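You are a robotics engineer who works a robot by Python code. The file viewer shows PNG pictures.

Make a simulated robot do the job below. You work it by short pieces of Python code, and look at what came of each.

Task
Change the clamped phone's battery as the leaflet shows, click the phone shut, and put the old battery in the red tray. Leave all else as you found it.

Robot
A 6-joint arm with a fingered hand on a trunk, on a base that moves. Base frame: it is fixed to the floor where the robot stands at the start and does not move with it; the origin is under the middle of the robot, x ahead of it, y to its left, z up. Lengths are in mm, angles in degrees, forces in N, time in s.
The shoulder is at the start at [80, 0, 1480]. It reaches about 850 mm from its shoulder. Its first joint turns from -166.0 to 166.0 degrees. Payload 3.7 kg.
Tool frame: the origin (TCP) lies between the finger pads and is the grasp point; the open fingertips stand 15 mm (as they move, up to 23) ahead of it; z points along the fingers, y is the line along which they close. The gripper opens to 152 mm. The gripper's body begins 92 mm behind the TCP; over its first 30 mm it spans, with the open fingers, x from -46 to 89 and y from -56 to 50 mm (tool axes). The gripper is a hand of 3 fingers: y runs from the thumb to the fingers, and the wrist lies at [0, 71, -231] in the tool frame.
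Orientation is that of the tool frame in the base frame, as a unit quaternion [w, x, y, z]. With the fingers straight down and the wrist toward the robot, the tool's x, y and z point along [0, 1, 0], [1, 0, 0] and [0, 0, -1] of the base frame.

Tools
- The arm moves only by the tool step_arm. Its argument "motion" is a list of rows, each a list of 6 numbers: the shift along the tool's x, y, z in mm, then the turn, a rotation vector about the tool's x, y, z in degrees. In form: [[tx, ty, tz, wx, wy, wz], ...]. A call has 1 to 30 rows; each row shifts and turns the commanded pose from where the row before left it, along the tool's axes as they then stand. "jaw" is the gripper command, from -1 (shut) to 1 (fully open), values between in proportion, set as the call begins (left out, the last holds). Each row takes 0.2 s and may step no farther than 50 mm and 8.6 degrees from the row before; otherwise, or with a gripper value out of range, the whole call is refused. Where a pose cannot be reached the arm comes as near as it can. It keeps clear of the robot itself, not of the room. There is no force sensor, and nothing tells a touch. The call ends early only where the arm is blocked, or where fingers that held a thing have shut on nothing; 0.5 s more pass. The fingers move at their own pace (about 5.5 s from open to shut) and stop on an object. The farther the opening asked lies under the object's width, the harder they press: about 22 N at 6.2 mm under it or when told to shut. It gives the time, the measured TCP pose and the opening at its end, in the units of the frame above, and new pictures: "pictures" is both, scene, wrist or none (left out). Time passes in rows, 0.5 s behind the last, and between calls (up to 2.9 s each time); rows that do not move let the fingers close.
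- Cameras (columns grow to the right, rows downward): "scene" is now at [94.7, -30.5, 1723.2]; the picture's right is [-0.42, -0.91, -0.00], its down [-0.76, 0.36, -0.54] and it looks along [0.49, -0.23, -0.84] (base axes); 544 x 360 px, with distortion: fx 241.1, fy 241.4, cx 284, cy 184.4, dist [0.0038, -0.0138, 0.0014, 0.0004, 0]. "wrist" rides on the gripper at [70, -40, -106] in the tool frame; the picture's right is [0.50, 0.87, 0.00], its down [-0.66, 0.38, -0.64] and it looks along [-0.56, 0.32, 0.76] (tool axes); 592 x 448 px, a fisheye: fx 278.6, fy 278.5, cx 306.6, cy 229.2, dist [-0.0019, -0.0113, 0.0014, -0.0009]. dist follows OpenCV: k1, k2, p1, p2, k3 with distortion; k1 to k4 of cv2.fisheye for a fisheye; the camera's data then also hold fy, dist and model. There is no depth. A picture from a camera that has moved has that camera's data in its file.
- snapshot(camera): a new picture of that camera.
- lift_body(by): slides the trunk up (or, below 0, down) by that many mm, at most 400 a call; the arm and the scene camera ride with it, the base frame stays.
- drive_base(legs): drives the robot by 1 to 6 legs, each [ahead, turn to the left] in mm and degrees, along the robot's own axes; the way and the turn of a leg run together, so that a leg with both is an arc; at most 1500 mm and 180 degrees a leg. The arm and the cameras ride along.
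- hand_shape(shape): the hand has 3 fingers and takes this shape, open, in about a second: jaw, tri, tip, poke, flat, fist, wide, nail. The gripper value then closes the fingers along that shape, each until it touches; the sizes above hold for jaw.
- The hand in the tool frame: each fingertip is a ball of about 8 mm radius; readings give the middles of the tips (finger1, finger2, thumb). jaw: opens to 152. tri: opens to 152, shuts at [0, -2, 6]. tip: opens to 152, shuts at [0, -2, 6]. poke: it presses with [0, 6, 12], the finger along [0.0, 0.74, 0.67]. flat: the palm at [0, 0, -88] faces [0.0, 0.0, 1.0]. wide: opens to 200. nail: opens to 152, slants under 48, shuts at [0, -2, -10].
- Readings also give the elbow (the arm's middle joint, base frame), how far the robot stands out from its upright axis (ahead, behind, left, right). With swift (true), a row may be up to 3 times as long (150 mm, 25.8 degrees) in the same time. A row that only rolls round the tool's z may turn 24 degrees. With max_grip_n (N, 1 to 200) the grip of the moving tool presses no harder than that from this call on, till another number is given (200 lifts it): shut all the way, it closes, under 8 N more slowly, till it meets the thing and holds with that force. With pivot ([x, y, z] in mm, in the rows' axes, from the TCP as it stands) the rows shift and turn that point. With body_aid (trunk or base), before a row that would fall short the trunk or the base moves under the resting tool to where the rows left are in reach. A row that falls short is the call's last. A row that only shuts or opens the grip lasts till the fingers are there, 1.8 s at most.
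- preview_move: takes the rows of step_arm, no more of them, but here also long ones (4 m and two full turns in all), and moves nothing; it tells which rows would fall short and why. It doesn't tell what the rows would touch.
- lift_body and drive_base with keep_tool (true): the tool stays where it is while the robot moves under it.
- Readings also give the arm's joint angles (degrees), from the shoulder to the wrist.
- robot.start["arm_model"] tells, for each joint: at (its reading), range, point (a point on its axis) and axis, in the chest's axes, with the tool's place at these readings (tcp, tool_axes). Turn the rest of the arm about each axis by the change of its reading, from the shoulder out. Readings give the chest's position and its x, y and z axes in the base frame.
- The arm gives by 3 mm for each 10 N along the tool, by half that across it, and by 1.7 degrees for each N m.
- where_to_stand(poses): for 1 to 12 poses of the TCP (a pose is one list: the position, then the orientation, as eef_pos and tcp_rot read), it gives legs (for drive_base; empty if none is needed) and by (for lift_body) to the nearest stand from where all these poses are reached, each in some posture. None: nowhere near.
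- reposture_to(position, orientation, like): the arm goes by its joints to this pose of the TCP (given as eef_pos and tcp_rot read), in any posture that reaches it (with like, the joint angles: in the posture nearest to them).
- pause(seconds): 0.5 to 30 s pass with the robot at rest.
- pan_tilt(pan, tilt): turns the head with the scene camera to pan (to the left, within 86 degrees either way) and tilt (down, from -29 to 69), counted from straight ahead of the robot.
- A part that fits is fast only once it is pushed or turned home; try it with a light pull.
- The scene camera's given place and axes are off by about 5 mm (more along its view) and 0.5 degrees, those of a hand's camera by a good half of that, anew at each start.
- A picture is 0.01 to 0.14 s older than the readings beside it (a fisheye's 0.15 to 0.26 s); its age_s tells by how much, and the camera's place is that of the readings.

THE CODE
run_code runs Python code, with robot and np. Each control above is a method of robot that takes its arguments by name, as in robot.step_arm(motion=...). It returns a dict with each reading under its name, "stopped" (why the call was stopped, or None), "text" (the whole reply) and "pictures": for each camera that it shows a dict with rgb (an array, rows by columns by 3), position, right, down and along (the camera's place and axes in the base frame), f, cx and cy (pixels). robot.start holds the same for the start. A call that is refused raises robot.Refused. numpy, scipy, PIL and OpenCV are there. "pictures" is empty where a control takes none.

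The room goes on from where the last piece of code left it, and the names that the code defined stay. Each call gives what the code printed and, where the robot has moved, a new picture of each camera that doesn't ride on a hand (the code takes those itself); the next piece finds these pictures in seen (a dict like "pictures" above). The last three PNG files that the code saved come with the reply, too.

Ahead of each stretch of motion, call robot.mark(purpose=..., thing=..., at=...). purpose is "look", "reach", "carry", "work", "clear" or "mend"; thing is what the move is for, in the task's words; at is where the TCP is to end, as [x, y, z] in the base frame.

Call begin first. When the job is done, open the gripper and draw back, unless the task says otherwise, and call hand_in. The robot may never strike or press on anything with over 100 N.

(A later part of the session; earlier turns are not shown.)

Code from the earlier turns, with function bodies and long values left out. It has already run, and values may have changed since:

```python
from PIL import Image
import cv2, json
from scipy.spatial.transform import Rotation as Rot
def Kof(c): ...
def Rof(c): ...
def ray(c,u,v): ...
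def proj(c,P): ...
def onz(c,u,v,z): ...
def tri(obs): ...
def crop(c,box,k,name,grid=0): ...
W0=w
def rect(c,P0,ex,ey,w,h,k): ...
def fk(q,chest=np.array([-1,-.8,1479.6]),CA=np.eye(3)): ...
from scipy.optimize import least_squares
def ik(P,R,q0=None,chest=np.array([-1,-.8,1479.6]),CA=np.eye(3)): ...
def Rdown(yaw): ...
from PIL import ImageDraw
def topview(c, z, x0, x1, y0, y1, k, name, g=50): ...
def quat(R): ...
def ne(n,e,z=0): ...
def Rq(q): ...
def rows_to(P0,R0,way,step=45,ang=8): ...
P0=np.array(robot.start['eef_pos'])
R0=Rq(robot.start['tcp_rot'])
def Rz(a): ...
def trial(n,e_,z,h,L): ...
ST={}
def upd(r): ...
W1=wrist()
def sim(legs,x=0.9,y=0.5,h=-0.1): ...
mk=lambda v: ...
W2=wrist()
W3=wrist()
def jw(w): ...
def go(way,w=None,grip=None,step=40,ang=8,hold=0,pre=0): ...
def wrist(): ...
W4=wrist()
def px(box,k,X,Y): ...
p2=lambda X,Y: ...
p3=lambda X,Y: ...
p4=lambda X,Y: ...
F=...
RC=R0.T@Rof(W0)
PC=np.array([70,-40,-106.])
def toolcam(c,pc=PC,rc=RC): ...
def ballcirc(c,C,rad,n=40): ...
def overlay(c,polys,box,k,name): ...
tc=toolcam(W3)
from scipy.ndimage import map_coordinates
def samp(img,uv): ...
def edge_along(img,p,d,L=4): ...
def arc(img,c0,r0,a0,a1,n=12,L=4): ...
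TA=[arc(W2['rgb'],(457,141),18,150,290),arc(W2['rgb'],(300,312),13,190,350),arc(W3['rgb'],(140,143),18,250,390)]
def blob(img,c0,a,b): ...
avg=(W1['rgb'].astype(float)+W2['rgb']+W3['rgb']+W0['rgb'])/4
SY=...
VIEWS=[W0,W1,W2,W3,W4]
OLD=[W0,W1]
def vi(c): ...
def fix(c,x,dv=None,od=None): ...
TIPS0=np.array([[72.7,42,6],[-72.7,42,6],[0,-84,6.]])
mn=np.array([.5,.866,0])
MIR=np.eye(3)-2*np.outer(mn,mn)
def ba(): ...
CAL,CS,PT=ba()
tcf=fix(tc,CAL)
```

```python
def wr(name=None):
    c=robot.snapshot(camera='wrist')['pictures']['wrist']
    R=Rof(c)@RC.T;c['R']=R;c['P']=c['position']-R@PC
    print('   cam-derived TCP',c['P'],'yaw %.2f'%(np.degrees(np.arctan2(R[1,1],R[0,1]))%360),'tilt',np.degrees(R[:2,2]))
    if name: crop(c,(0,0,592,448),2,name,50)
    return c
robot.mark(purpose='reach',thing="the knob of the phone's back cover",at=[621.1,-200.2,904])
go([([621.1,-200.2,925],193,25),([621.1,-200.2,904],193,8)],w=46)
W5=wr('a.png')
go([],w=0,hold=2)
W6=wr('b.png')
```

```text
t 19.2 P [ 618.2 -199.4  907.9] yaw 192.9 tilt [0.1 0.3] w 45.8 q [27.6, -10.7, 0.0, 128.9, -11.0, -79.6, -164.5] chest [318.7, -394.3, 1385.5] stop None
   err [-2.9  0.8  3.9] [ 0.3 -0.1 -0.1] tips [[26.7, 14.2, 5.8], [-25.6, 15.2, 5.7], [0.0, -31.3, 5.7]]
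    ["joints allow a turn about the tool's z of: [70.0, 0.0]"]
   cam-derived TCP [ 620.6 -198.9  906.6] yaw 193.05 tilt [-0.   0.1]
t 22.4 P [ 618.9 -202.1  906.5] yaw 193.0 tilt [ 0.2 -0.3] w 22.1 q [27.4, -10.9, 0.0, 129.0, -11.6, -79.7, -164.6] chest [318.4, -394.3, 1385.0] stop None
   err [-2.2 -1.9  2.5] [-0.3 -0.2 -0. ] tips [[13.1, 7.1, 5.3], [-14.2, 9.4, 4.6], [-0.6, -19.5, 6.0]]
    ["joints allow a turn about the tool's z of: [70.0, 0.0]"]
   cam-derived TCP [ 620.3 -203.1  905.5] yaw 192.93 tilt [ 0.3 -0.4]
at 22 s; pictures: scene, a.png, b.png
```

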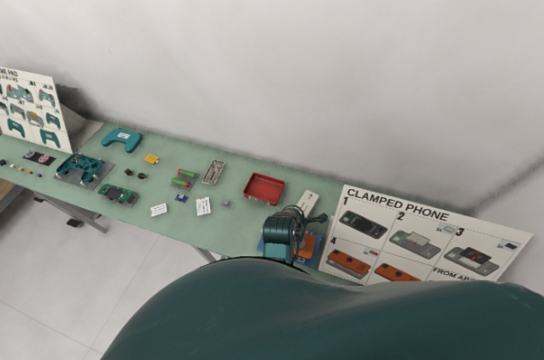

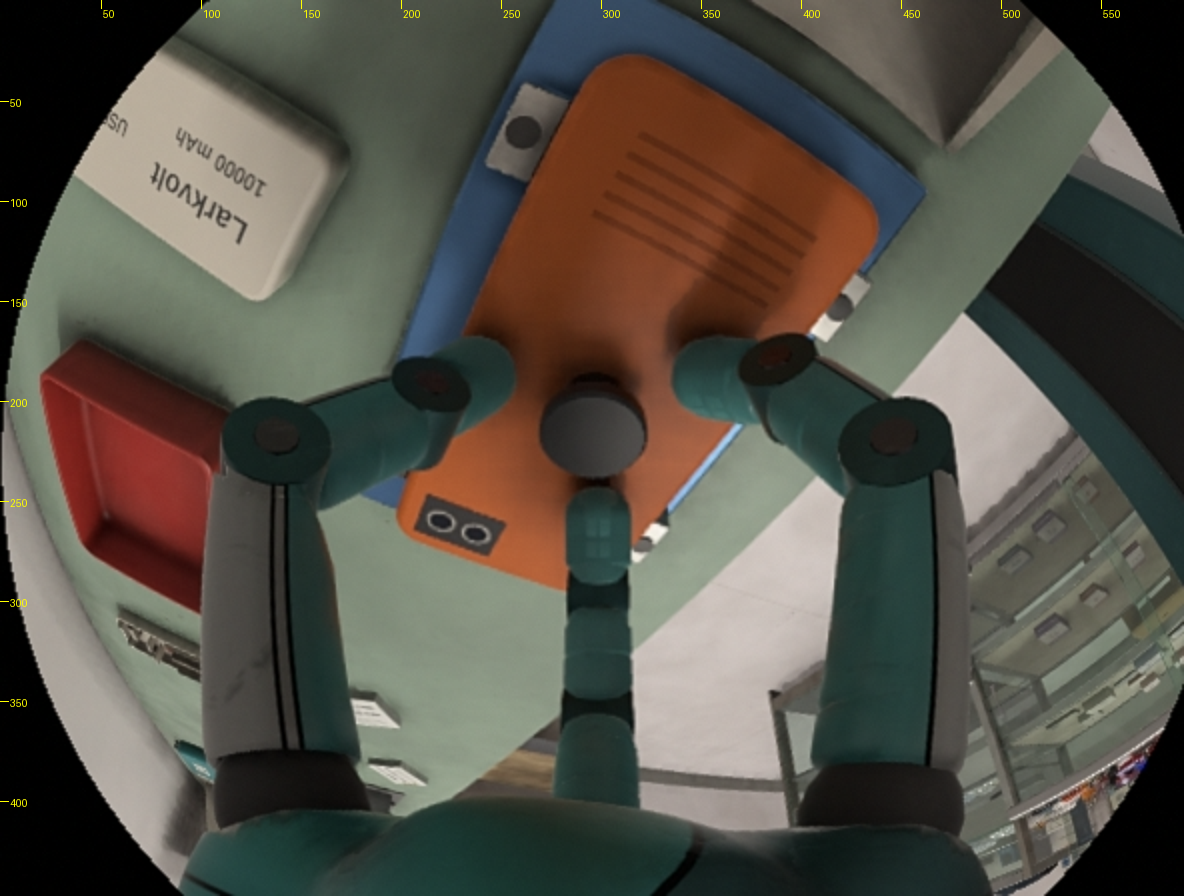

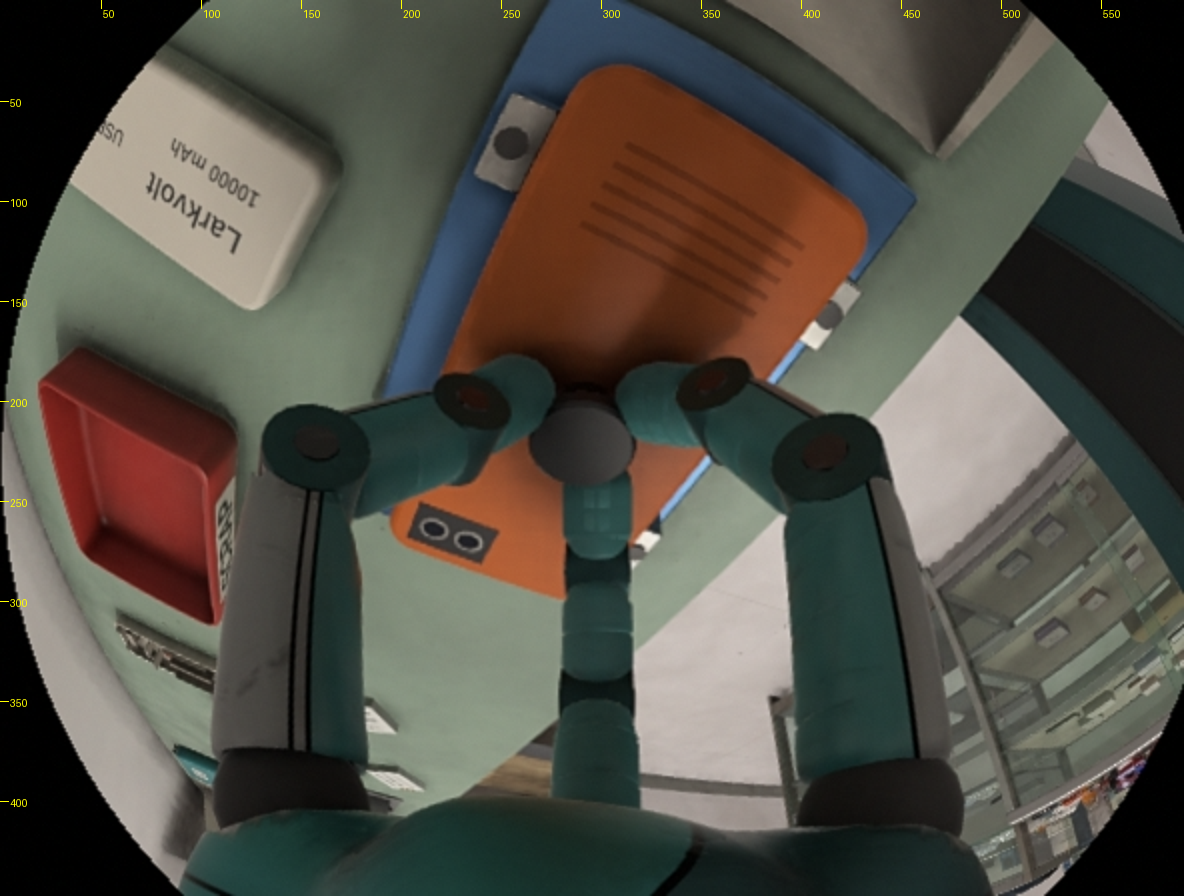

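```python
def patch(c,P,half=7,k=5):
    return rect(c,np.array(P)+[half,half,0],np.array([0,-1.,0]),np.array([-1.,0,0]),2*half,2*half,k)
def match(cref,cnew,P,half=6,search=6,k=5):
    a=cv2.cvtColor(patch(cref,P,half,k),cv2.COLOR_RGB2GRAY);b=cv2.cvtColor(patch(cnew,P,half+search,k),cv2.COLOR_RGB2GRAY)
    m=cv2.matchTemplate(b,a,cv2.TM_CCOEFF_NORMED);_,s,_,(i,j)=cv2.minMaxLoc(m)
    Q=np.array(P)+[search-j/k,search-i/k,0];return proj(cnew,Q)[0],s,Q-P
F['scrFR']=[p4(451,235)]
PT['scrFR']=onz(CS[4],*F['scrFR'][0][1:],878.3)
for nm,(X,Y) in dict(l1=(641,235),l2=(944,410),l3=(567,362),l4=(866,526)).items():
    F[nm]=[p4(X,Y)];PT[nm]=onz(CS[4],*F[nm][0][1:],887.5)
for Wn in (W5,W6):
    VIEWS.append(Wn);cn=fix(Wn,CAL)
    for k in ('lens1','lens2','scrFR','scrNR','l1','l2','l3','l4','plNR','knob'):
        ob=[o for o in F[k] if o[0] is W4][0];P=onz(CS[4],ob[1],ob[2],PT[k][2])
        uv,s,d=match(CS[4],cn,P,half=15 if k=='knob' else 5);print(k,uv,round(s,2),d)
        if s>.8 and k!='knob':F[k].append((Wn,*uv))
for k in list(F):
    if len(F[k])<2: del F[k]
CAL,CS,PT=ba()
for k,v in PT.items(): print(k,v)
def circ(C,rad): t=np.linspace(0,2*np.pi,50);return np.array(C)+rad*np.stack([np.cos(t),np.sin(t),0*t],1)
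tcf=fix(tc,CAL)
overlay(W5,[proj(CS[5],circ(PT['knob'],12.5))]+[ballcirc(tcf,t,9) for t in [[26.7, 14.2, 5.8], [-25.6, 15.2, 5.7], [0.0, -31.3, 5.7]]],(200,150,400,300),7,'a.png')
overlay(W6,[proj(CS[6],circ(PT['knob'],12.5))]+[ballcirc(tcf,t,9) for t in ST['r']['fingertips']],(200,150,400,300),7,'b.png')
```

```text
lens1 [219.9 260.2] 0.93 [0.2 2.6 0. ]
lens2 [237.5 266.7] 0.94 [0.  2.4 0. ]
scrFR [261.3  65.8] 0.97 [0.2 1.8 0. ]
scrNR [419.5 153.2] 0.87 [-0.2  1.6  0. ]
l1 [318.1  66.3] 0.93 [0.  1.8 0. ]
l2 [407.8 119.7] 0.58 [-0.2  1.8  0. ]
l3 [295.2 105.7] 0.88 [0.2 2.  0. ]
l4 [388.9 144.2] 0.52 [ 1.6 -3.   0. ]
plNR [461.9  97.1] 0.94 [-0.4  2.4  0. ]
knob [296.5 215.3] 0.62 [0.8 1.  0. ]
lens1 [216.6 264. ] 0.95 [0.6 1.2 0. ]
lens2 [233.9 270.3] 0.95 [0.6 1.  0. ]
scrFR [255.3  71.2] 0.97 [0.4 0.8 0. ]
scrNR [414.3 157.1] 0.86 [0.2 0.8 0. ]
l1 [311.9  71.6] 0.94 [0.  0.8 0. ]
l2 [402.  124.1] 0.85 [0. 1. 0.]
l3 [289.5 111.2] 0.89 [0.2 1.  0. ]
l4 [384.5 149.1] 0.63 [ 1.2 -4.2  0. ]
plNR [457.2 100.6] 0.94 [-0.2  1.8  0. ]
knob [291.5 223. ] 0.77 [-0.2  1.2  0. ]
cal [ 3.32 -3.4   2.98  0.17  0.32 -0.08  9.09 -1.8  -1.   -0.21] 
sd [0.37 0.66 0.62 0.14 0.14 0.09 0.34 1.56 1.03 0.33] rms 0.5078648568816739
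[[-0.02  0.03 -0.05  0.    0.04  0.04]
 [-0.01 -0.04  0.15 -0.03 -0.05 -0.04]
 [ 0.22 -0.05 -0.12 -0.01 -0.09 -0.05]
 [ 0.58  0.07  0.07  0.02 -0.13  0.01]
 [-0.57  0.74 -0.1   0.15  0.11 -0.  ]
 [-0.13 -0.76 -0.14 -0.08 -0.01  0.03]
 [-0.07  0.01  0.19 -0.01  0.03  0.11]]
knob [ 621.4 -199.6  902.6]
lens1 [ 627.6 -132.5  888.9]
lens2 [ 615.9 -135.8  889. ]
scrFL [ 651.8 -137.7  879.2]
scrNL [ 564.7 -161.   879. ]
plNL [ 544.7 -122.3  863.7]
plFL [649.5 -95.  865. ]
camA [ 637.  -139.8  888.9]
camB [ 611.1 -146.7  888.4]
camC [ 606.1 -128.8  888.8]
camD [ 632.2 -121.7  888.5]
scrNR [ 591.5 -262.   878.8]
plNR [ 592.6 -304.1  862.8]
leafBL [ 595.5 -319.   862.1]
leafF [ 784.  -270.   858.4]
scrFR [ 678.6 -238.4  879.2]
l1 [ 660.6 -255.5  887.8]
l2 [ 615.7 -267.9  888.8]
l3 [ 655.5 -236.2  888.9]
at 22 s; pictures: a.png, b.png
```

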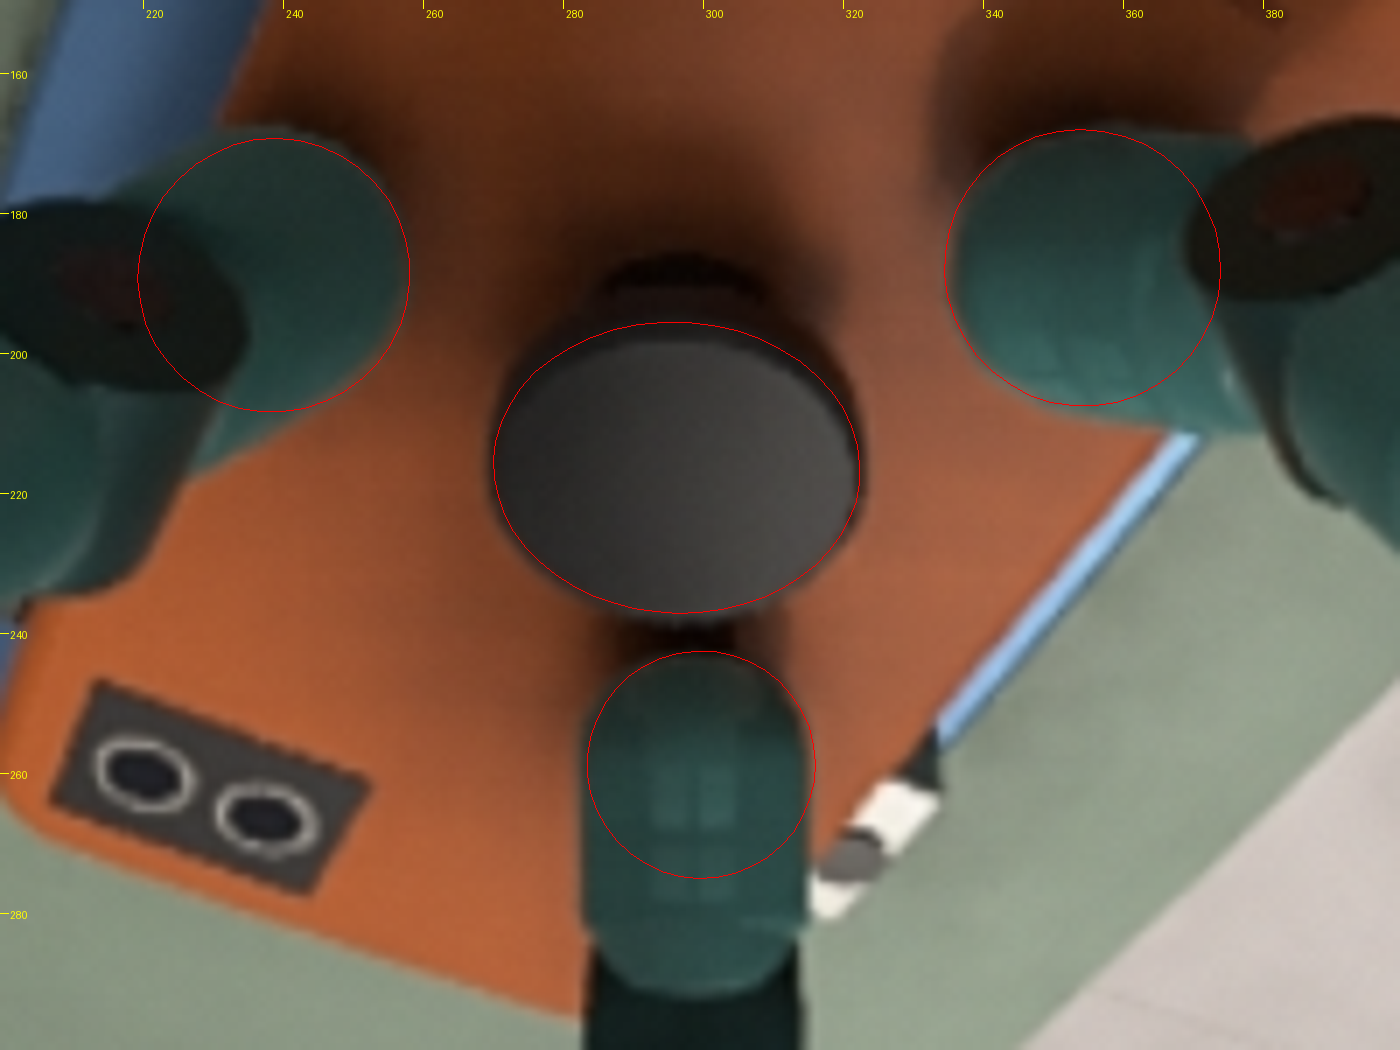

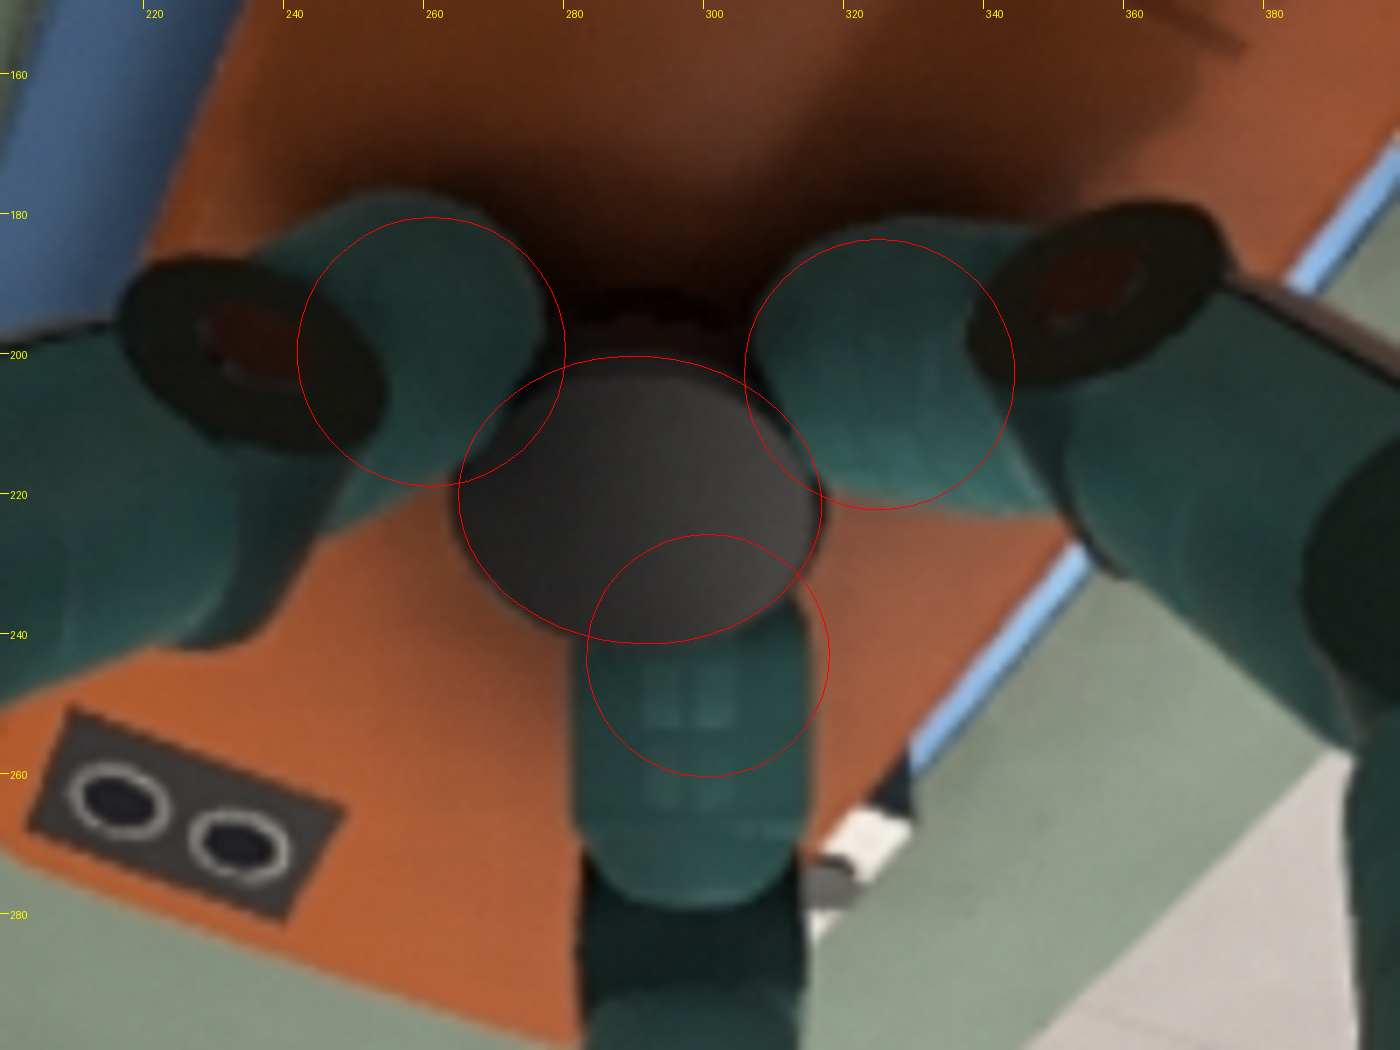

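```python
robot.mark(purpose='work',thing="pull the phone's back cover off",at=[621.1,-200.2,935])
go([([621.1,-200.2,920],193,2),([621.1,-200.2,935],193,5)])
W7=wr('a.png')
```

```text
t 24.9 P [ 620.4 -199.8  934.1] yaw 192.9 tilt [0.1 0.2] w 21.6 q [27.7, -8.7, 0.0, 133.8, -10.9, -86.4, -166.0] chest [320.0, -392.6, 1384.6] stop None
   err [-0.7  0.4 -0.9] [ 0.2 -0.1 -0.1] tips [[12.0, 7.2, 6.7], [-14.2, 9.4, 4.6], [-0.6, -19.5, 6.0]]
    ["joints allow a turn about the tool's z of: [60.0, 0.0]"]
   cam-derived TCP [ 619.9 -201.   935.3] yaw 193.00 tilt [-0.  -0.1]
at 25 s; pictures: scene, a.png
```

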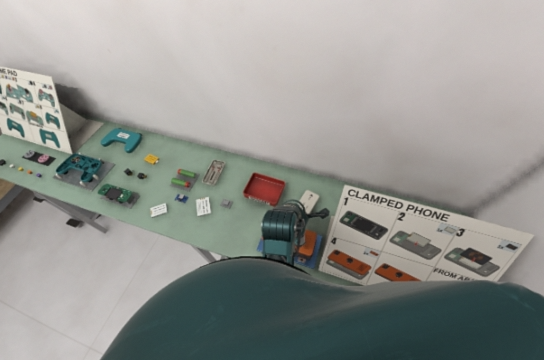

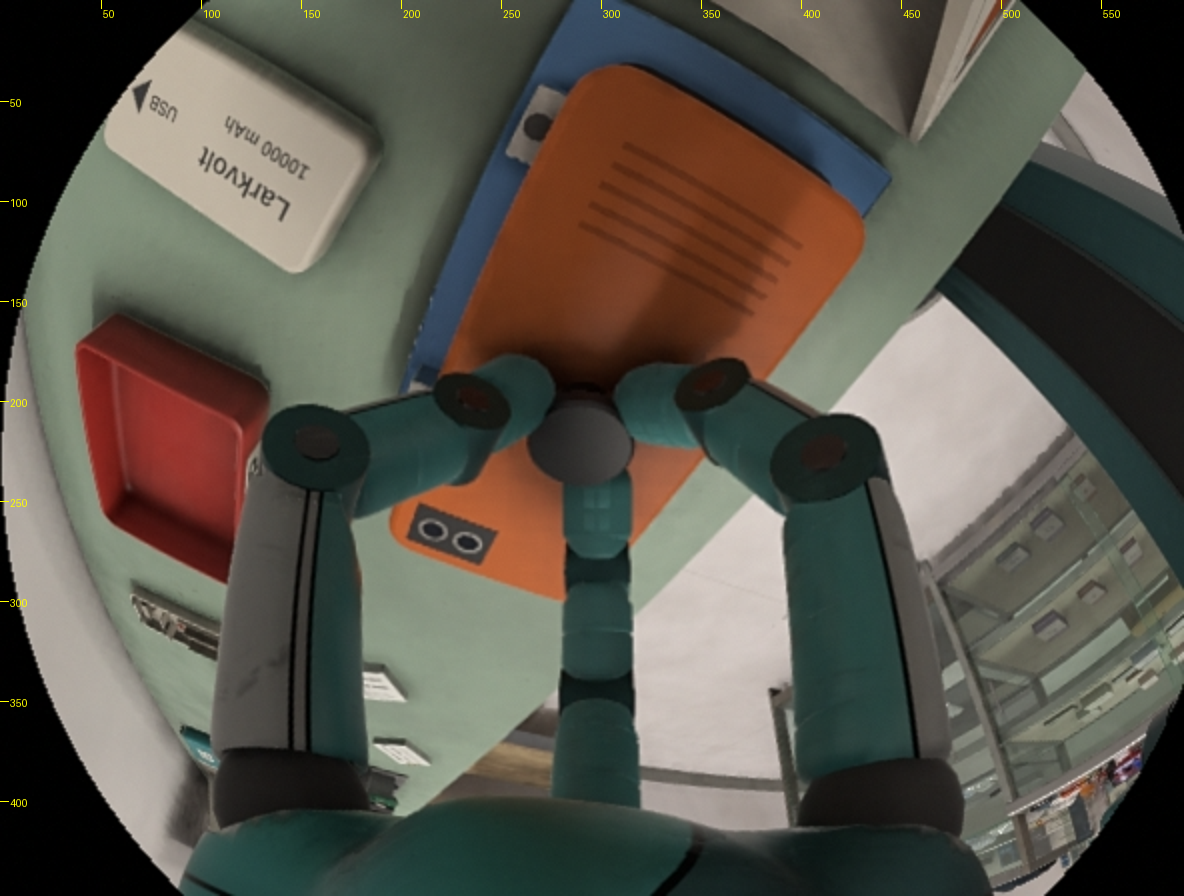

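```python
# bench height from the edge and flat features
cs2,cs3,cs4=CS[2],CS[3],CS[4]
for z in (855,857,859,861):
    print(z,[match(cs3,c,[620,62,z],half=22,search=8,k=3)[2] for c in (cs2,cs4)])
print(tri([(cs3,210.4,194.5),(cs4,161.8,265.3)]),tri([(cs3,234,201.7),(cs4,182.3,272.8)]))
print(tri([(cs3,261.5,269.3),(cs4,211,321.7)]),tri([(cs3,219,274),(cs4,175,320.5)]),tri([(cs3,206.2,251.2),(cs4,163.3,304.2)]),tri([(cs3,251.7,246),(cs4,201,305.3)]))
topview(cs3,858,420,860,-180,220,3,'a.png',20)
im=Image.open('a.png');d=ImageDraw.Draw(im)
ua=np.array([np.cos(np.radians(15)),np.sin(np.radians(15)),0]);ub=np.array([ua[1],-ua[0],0])
def box(C,L,Wd_,a=ua): 
    b=np.array([a[1],-a[0],0]);return np.array([np.array(C)+s*L/2*b+t*Wd_/2*a for s,t in ((1,1),(1,-1),(-1,-1),(-1,1),(1,1))])
for C,L_,W_ in (([529,-30,858],158,76),([625,-20,858],80,56)):
    d.line([((220-p_[1])*3,(860-p_[0])*3) for p_ in box(C,L_,W_)],fill='red')
im.save('a.png')
```

```text
855 [array([-0.7, -1.7,  0. ]), array([-1.3,  4. ,  0. ])]
857 [array([-0.7, -1.3,  0. ]), array([-1.,  3.,  0.])]
859 [array([-1., -1.,  0.]), array([-1. ,  1.7,  0. ])]
861 [array([-1. , -0.7,  0. ]), array([-0.7,  0. ,  0. ])]
(array([641.9,  55.5, 857.4]), [0.1, 0.1]) (array([613.5,  47.7, 856.8]), [0.1, 0.1])
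(array([528.2, 121.2, 862.5]), [0.3, 0.3]) (array([573.3, 169.1, 864.4]), [0.1, 0.1]) (array([607.2, 139.2, 862.8]), [0.6, 0.6]) (array([561.2,  92.3, 860.7]), [0.4, 0.4])
at 25 s; pictures: a.png
```

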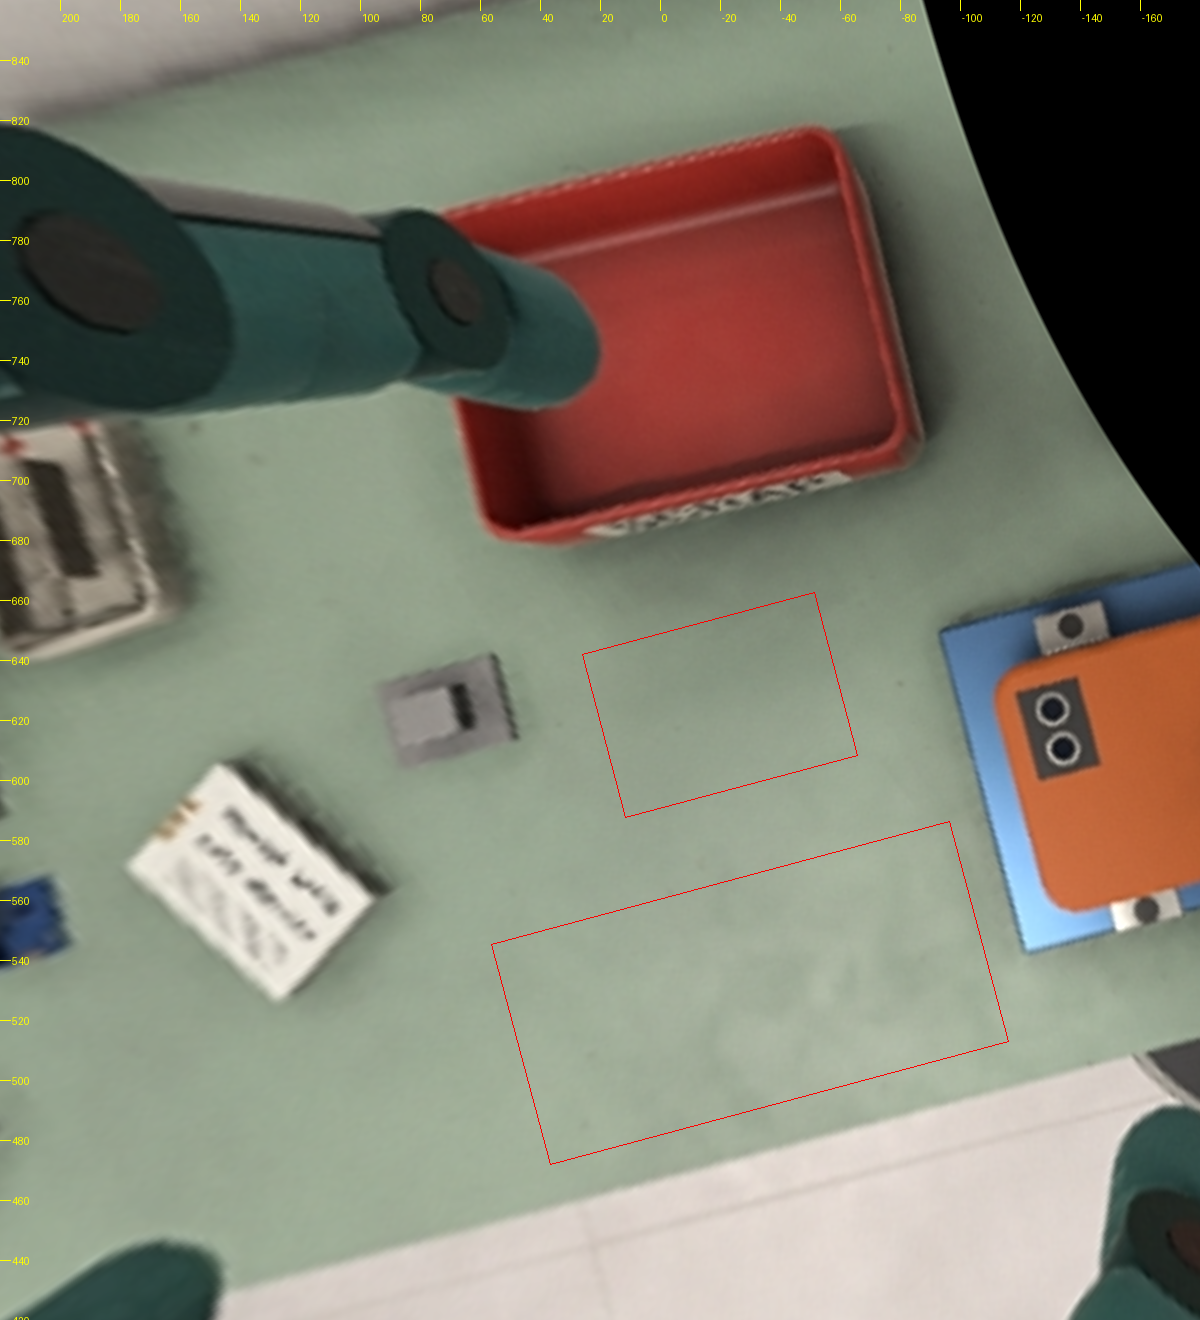

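```python
COV=np.array([524,-18,879.])
robot.mark(purpose='carry',thing="the phone's back cover, to the free bench",at=list(map(float,COV)))
go([([530,-29,930],193,35),([524,-18,915],193,20),([524,-18,887],193,14),(COV,193,3)])
W8=wr('a.png')
s=robot.snapshot(camera='scene')['pictures']['scene'];crop(s,(170,160,340,290),8,'b.png',20)
```

```text
t 27.6 P [522.8 -17.5 882.4] yaw 192.9 tilt [0.1 0.2] w 21.6 q [-15.0, 2.7, 0.0, 109.4, -33.9, -89.3, -126.8] chest [318.1, -393.9, 1385.3] stop None
   err [-1.2  0.5  3.4] [ 0.2 -0.1 -0.1] tips [[12.0, 7.2, 6.7], [-14.2, 9.4, 4.6], [-0.6, -19.5, 6.0]]
    ["joints allow a turn about the tool's z of: [40.0, -40.0]"]
   cam-derived TCP [523.4 -18.7 882.5] yaw 192.93 tilt [0.2 0.1]
at 28 s; pictures: scene, a.png, b.png
```

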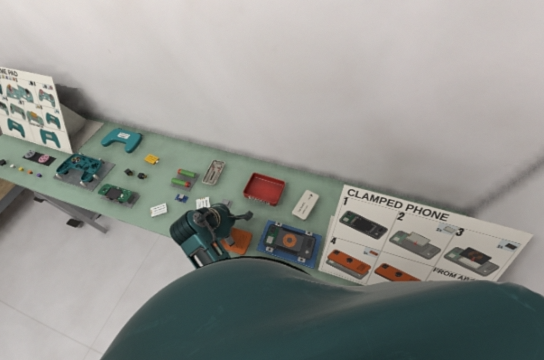

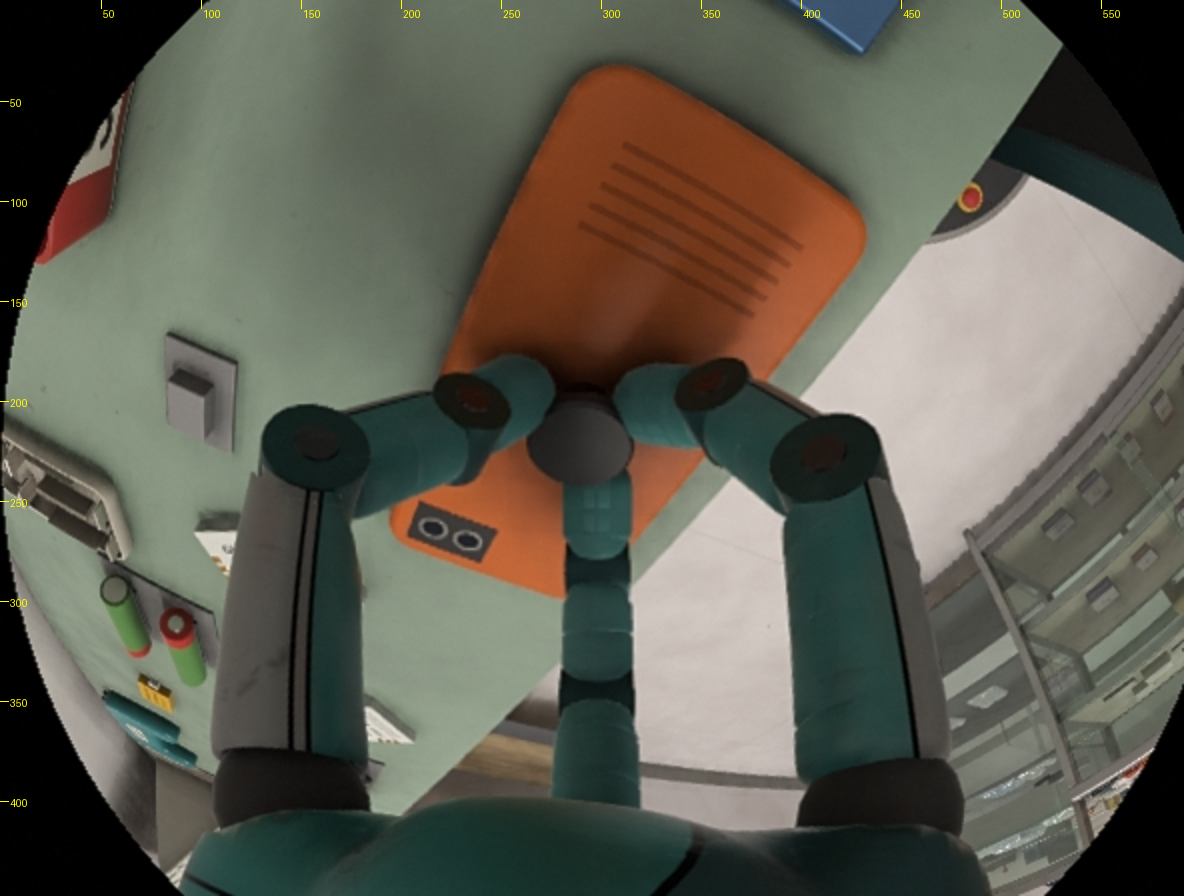

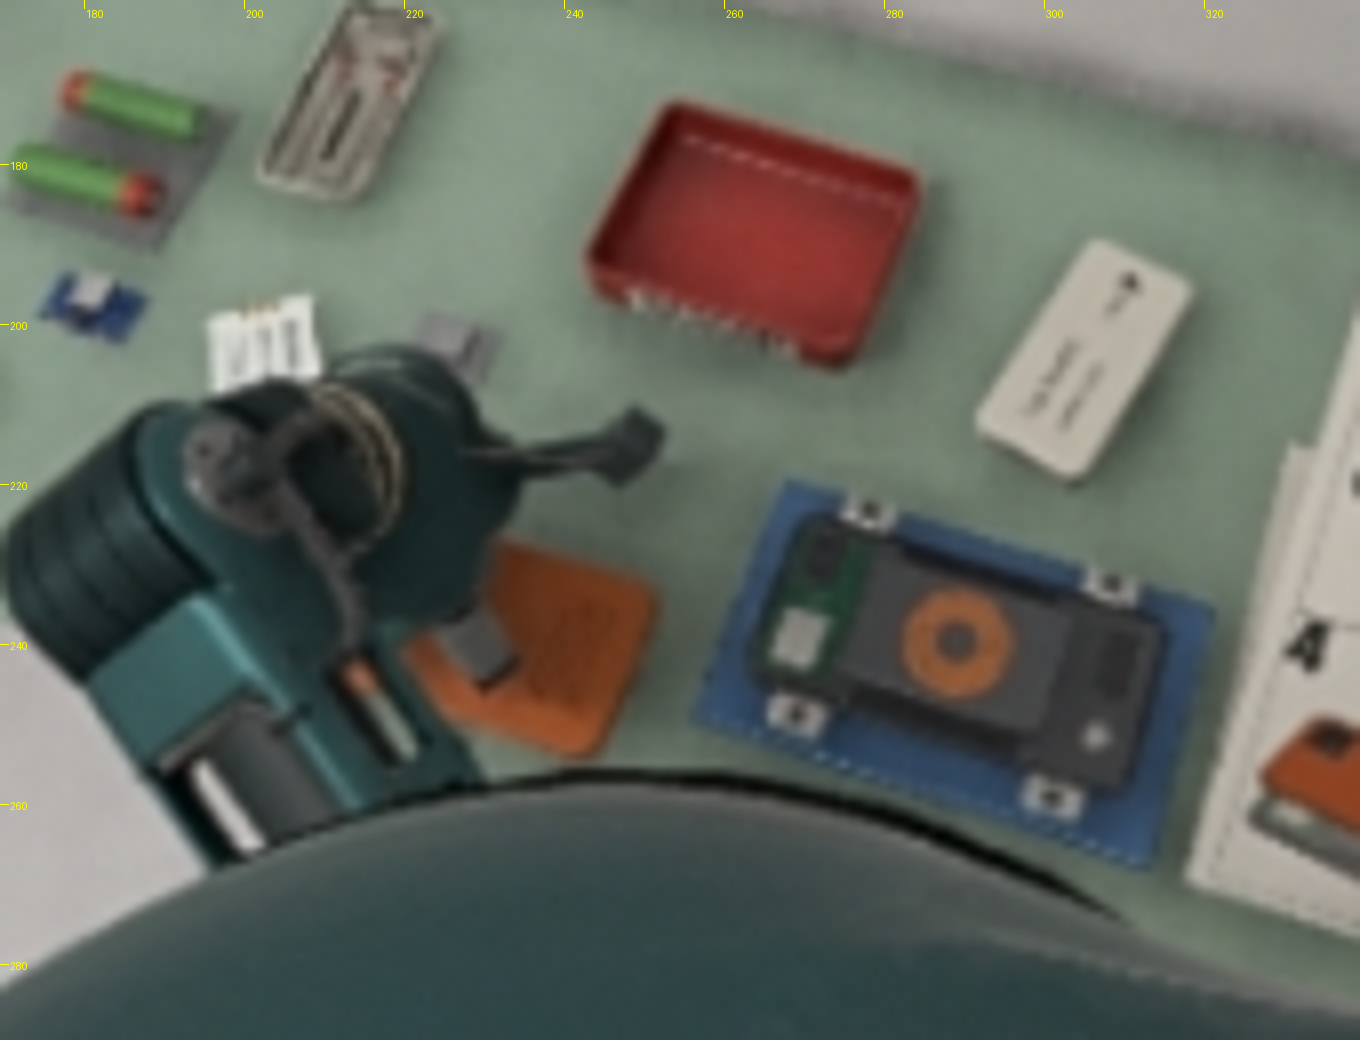

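```python
robot.mark(purpose='clear',thing="the phone's back cover",at=[524,-18,925])
go([([524,-18,925],193,15)],w=76,pre=2)
W9=wr('a.png')
robot.mark(purpose='reach',thing="the coil plate in the phone",at=[621,-200,890])
go([([600,-150,950],194,35)])
W10=wr('b.png')
go([([621,-200,935],195,25)])
W11=wr('c.png')
```

```text
t 30.2 P [522.2 -16.8 925. ] yaw 192.9 tilt [-0.   0.2] w 77.5 q [-14.9, 4.8, 0.0, 116.7, -34.0, -97.0, -132.0] chest [320.8, -392.4, 1386.2] stop None
   err [-1.8  1.2  0. ] [ 0.2  0.  -0.1] tips [[40.3, 23.2, 5.8], [-41.1, 22.8, 6.1], [0.1, -47.1, 6.2]]
    ["joints allow a turn about the tool's z of: [30.0, -40.0]"]
   cam-derived TCP [522.8 -19.2 924.9] yaw 193.08 tilt [-0.1  0.2]
t 31.7 P [ 598.4 -152.5  951.1] yaw 193.8 tilt [-0.1  0.4] w 77.5 q [15.1, -5.0, 0.0, 134.4, -17.6, -92.9, -157.9] chest [321.0, -392.7, 1386.2] stop None
   err [-1.6 -2.5  1.1] [ 0.4  0.1 -0.2] tips [[40.3, 23.2, 5.8], [-41.1, 22.8, 6.1], [0.1, -47.1, 6.2]]
    ["joints allow a turn about the tool's z of: [40.0, -10.0]"]
   cam-derived TCP [ 599.2 -151.1  950.6] yaw 194.02 tilt [-0.3  0.4]
t 32.7 P [ 619.9 -200.4  936.5] yaw 194.9 tilt [-0.2  0.3] w 77.5 q [28.7, -8.5, 0.0, 133.9, -8.8, -86.5, -168.4] chest [320.9, -392.7, 1386.2] stop None
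   err [-1.1 -0.4  1.5] [ 0.3  0.2 -0.1] tips [[40.3, 23.2, 5.8], [-41.1, 22.8, 6.1], [0.1, -47.1, 6.2]]
    ["joints allow a turn about the tool's z of: [60.0, 0.0]"]
   cam-derived TCP [ 620.9 -200.8  935.5] yaw 195.05 tilt [-0.3  0.1]
at 33 s; pictures: scene, a.png, b.png, c.png
```

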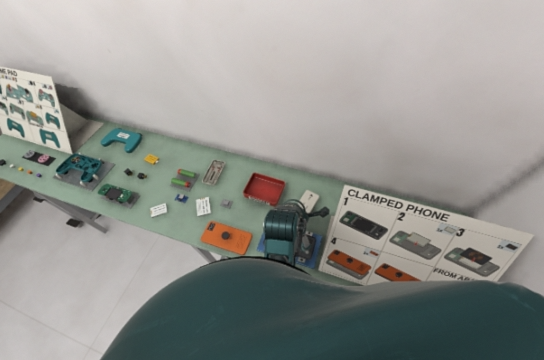

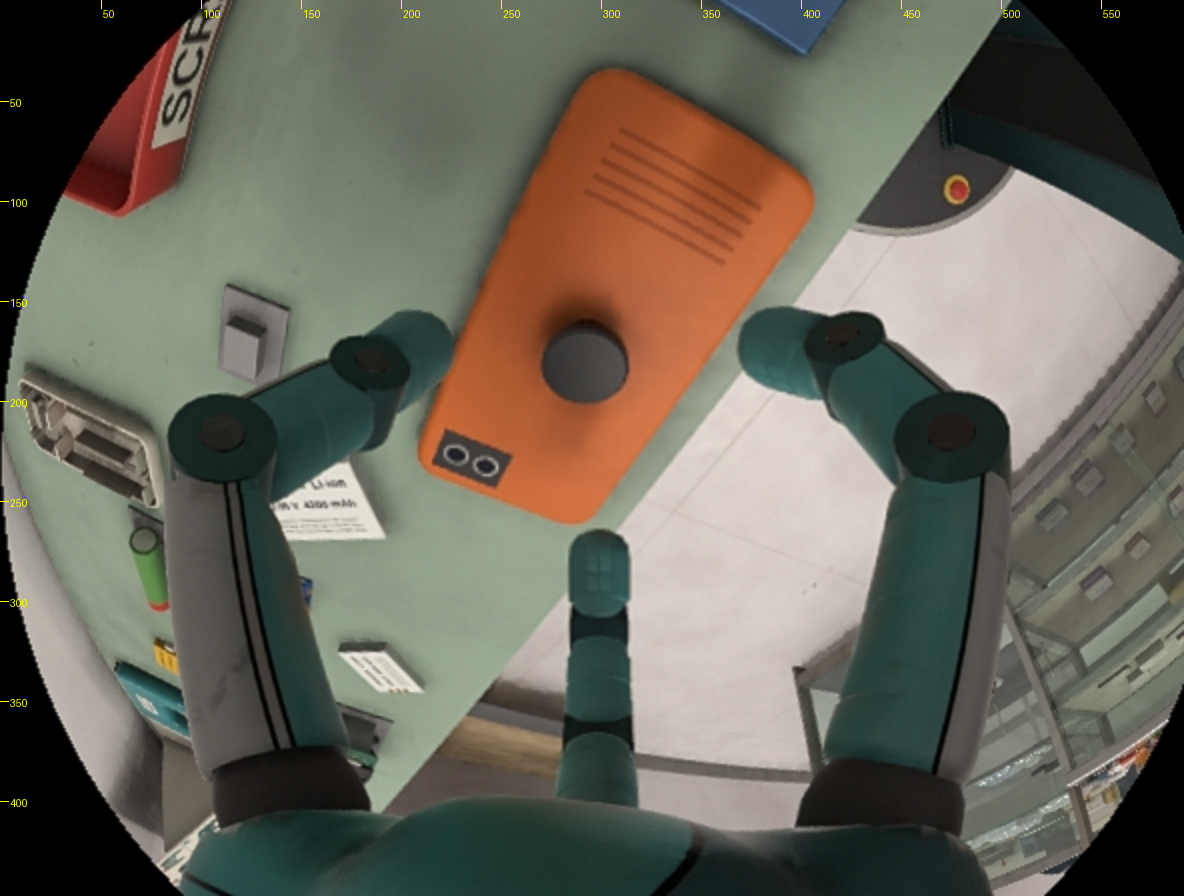

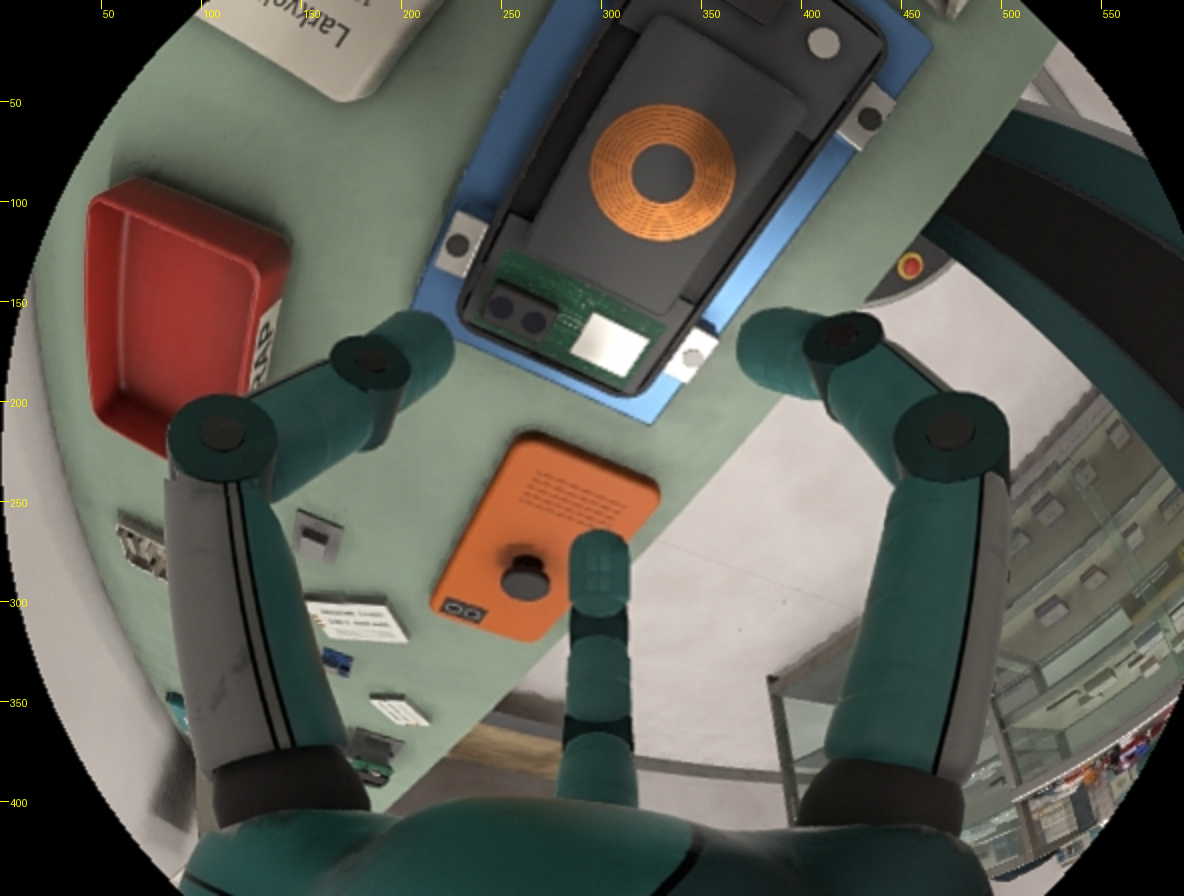

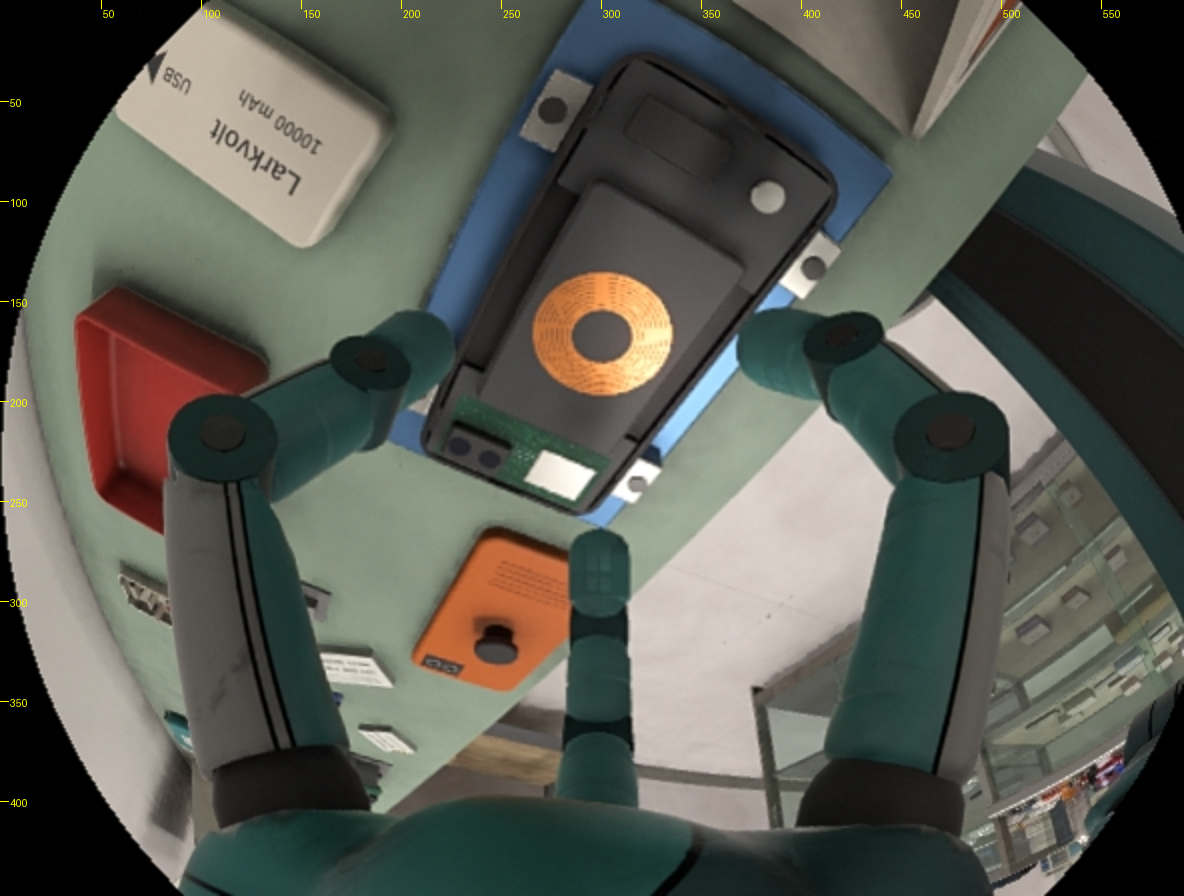

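```python
def addview(Wn,keys,thr=.8,ref=None):
    VIEWS.append(Wn);cn=fix(Wn,CAL)
    for k in keys:
        best=None
        for ob in F[k]:
            i=vi(ob[0])
            if i<2 or i>=len(CS): continue
            P=onz(CS[i],ob[1],ob[2],PT[k][2]);uv,s,d=match(CS[i],cn,P,half=5,search=3)
            if best is None or s>best[1]: best=(uv,s,d)
        print(k,best[0],round(best[1],2),best[2])
        if best[1]>thr: F[k].append((Wn,*best[0]))
addview(W10,['scrFL','scrNL','scrNR','plNL','plNR'])
addview(W11,['scrFR','scrNL','scrNR','plNR','plNL'])
CAL,CS,PT=ba()
OP=(PT['scrFL']+PT['scrFR']+PT['scrNL']+PT['scrNR'])/4
v=(PT['scrFR']+PT['scrNR']-PT['scrFL']-PT['scrNL']);v2=(PT['scrFR']-PT['scrNR']+PT['scrFL']-PT['scrNL'])
print(OP,np.degrees(np.arctan2(v[0],-v[1])),np.degrees(np.arctan2(v2[1],v2[0])))
OP[2]=0
def ph(a,b,z): return OP+a*ub+b*ua+[0,0,z]   # a: to the right along the phone, b: away from the robot
def toph(P): d=np.array(P)-OP;return np.array([d@ub,d@ua,d[2]])
def pview(c,z,name,A=90,B=55,k=8,gam=.6,O=None,ax=None):
    O=OP if O is None else np.array([O[0],O[1],0.]);a_=ua if ax is None else ax;b_=np.array([a_[1],-a_[0],0])
    im=rect(c,O-A*b_+B*a_+[0,0,z],b_,-a_,2*A,2*B,k);im=Image.fromarray((255*(im/255.)**gam).astype(np.uint8));d=ImageDraw.Draw(im)
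    for x in range(-A//10*10,A,10):
        d.line([((x+A)*k,0),((x+A)*k,10)],fill='yellow');d.text(((x+A)*k+2,12),str(x),fill='yellow')
        for y in range(-B//10*10,B,10): d.point([((x+A)*k,(B-y)*k)],fill='yellow')
    for y in range(-B//10*10,B,10): d.line([(0,(B-y)*k),(10,(B-y)*k)],fill='yellow');d.text((12,(B-y)*k-5),str(y),fill='yellow')
    im.save(name)
pview(CS[-2],885,'a.png');pview(CS[-1],885,'b.png')
c=dict(W11);c['rgb']=(255*np.clip(W11['rgb']/140.,0,1)**.8).astype(np.uint8);crop(c,(200,15,430,270),6,'c.png',20)
```

```text
scrFL [228.1 122.1] 0.98 [-0.2  0.   0. ]
scrNL [345.6 178.2] 0.9 [0. 0. 0.]
scrNR [434.5  59.1] 0.94 [-0.8 -0.2  0. ]
plNL [324.9 212.6] 0.94 [-0.8  0.4  0. ]
plNR [466.4  23.9] 0.92 [-1.  -1.6  0. ]
scrFR [275.3  55.6] 0.88 [ 0.8 -3.   0. ]
scrNL [317.2 241.9] 0.75 [ 1.8 -3.   0. ]
scrNR [406.  133.7] 0.83 [ 1. -3.  0.]
plNR [444.8  88.6] 0.95 [ 0.6 -3.   0. ]
plNL [297.3 267. ] 0.66 [0.8 2.2 0. ]
cal [ 3.4  -3.47  3.03  0.15  0.29 -0.1   9.1  -2.46 -1.25 -0.24] 
sd [0.37 0.65 0.62 0.14 0.14 0.09 0.34 1.53 1.02 0.32] rms 0.592217759114984
[[-0.01 -0.01 -0.05 -0.01  0.04  0.02]
 [-0.02 -0.01  0.2  -0.03 -0.06 -0.04]
 [ 0.22 -0.13 -0.06 -0.04 -0.08 -0.06]
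 [ 0.6  -0.03  0.08 -0.   -0.13  0.02]
 [-0.52  0.44  0.03  0.1   0.1  -0.01]
 [-0.05 -1.13 -0.12 -0.13 -0.01  0.02]
 [ 0.01 -0.33  0.2  -0.07  0.03  0.1 ]
 [ 0.18 -0.04 -0.55  0.04 -0.06  0.06]
 [-0.4   1.9   0.21  0.17  0.07 -0.03]]
[ 621.6 -200.   878.6] 14.79080718637628 15.031745883999804
at 33 s; pictures: a.png, b.png, c.png
```

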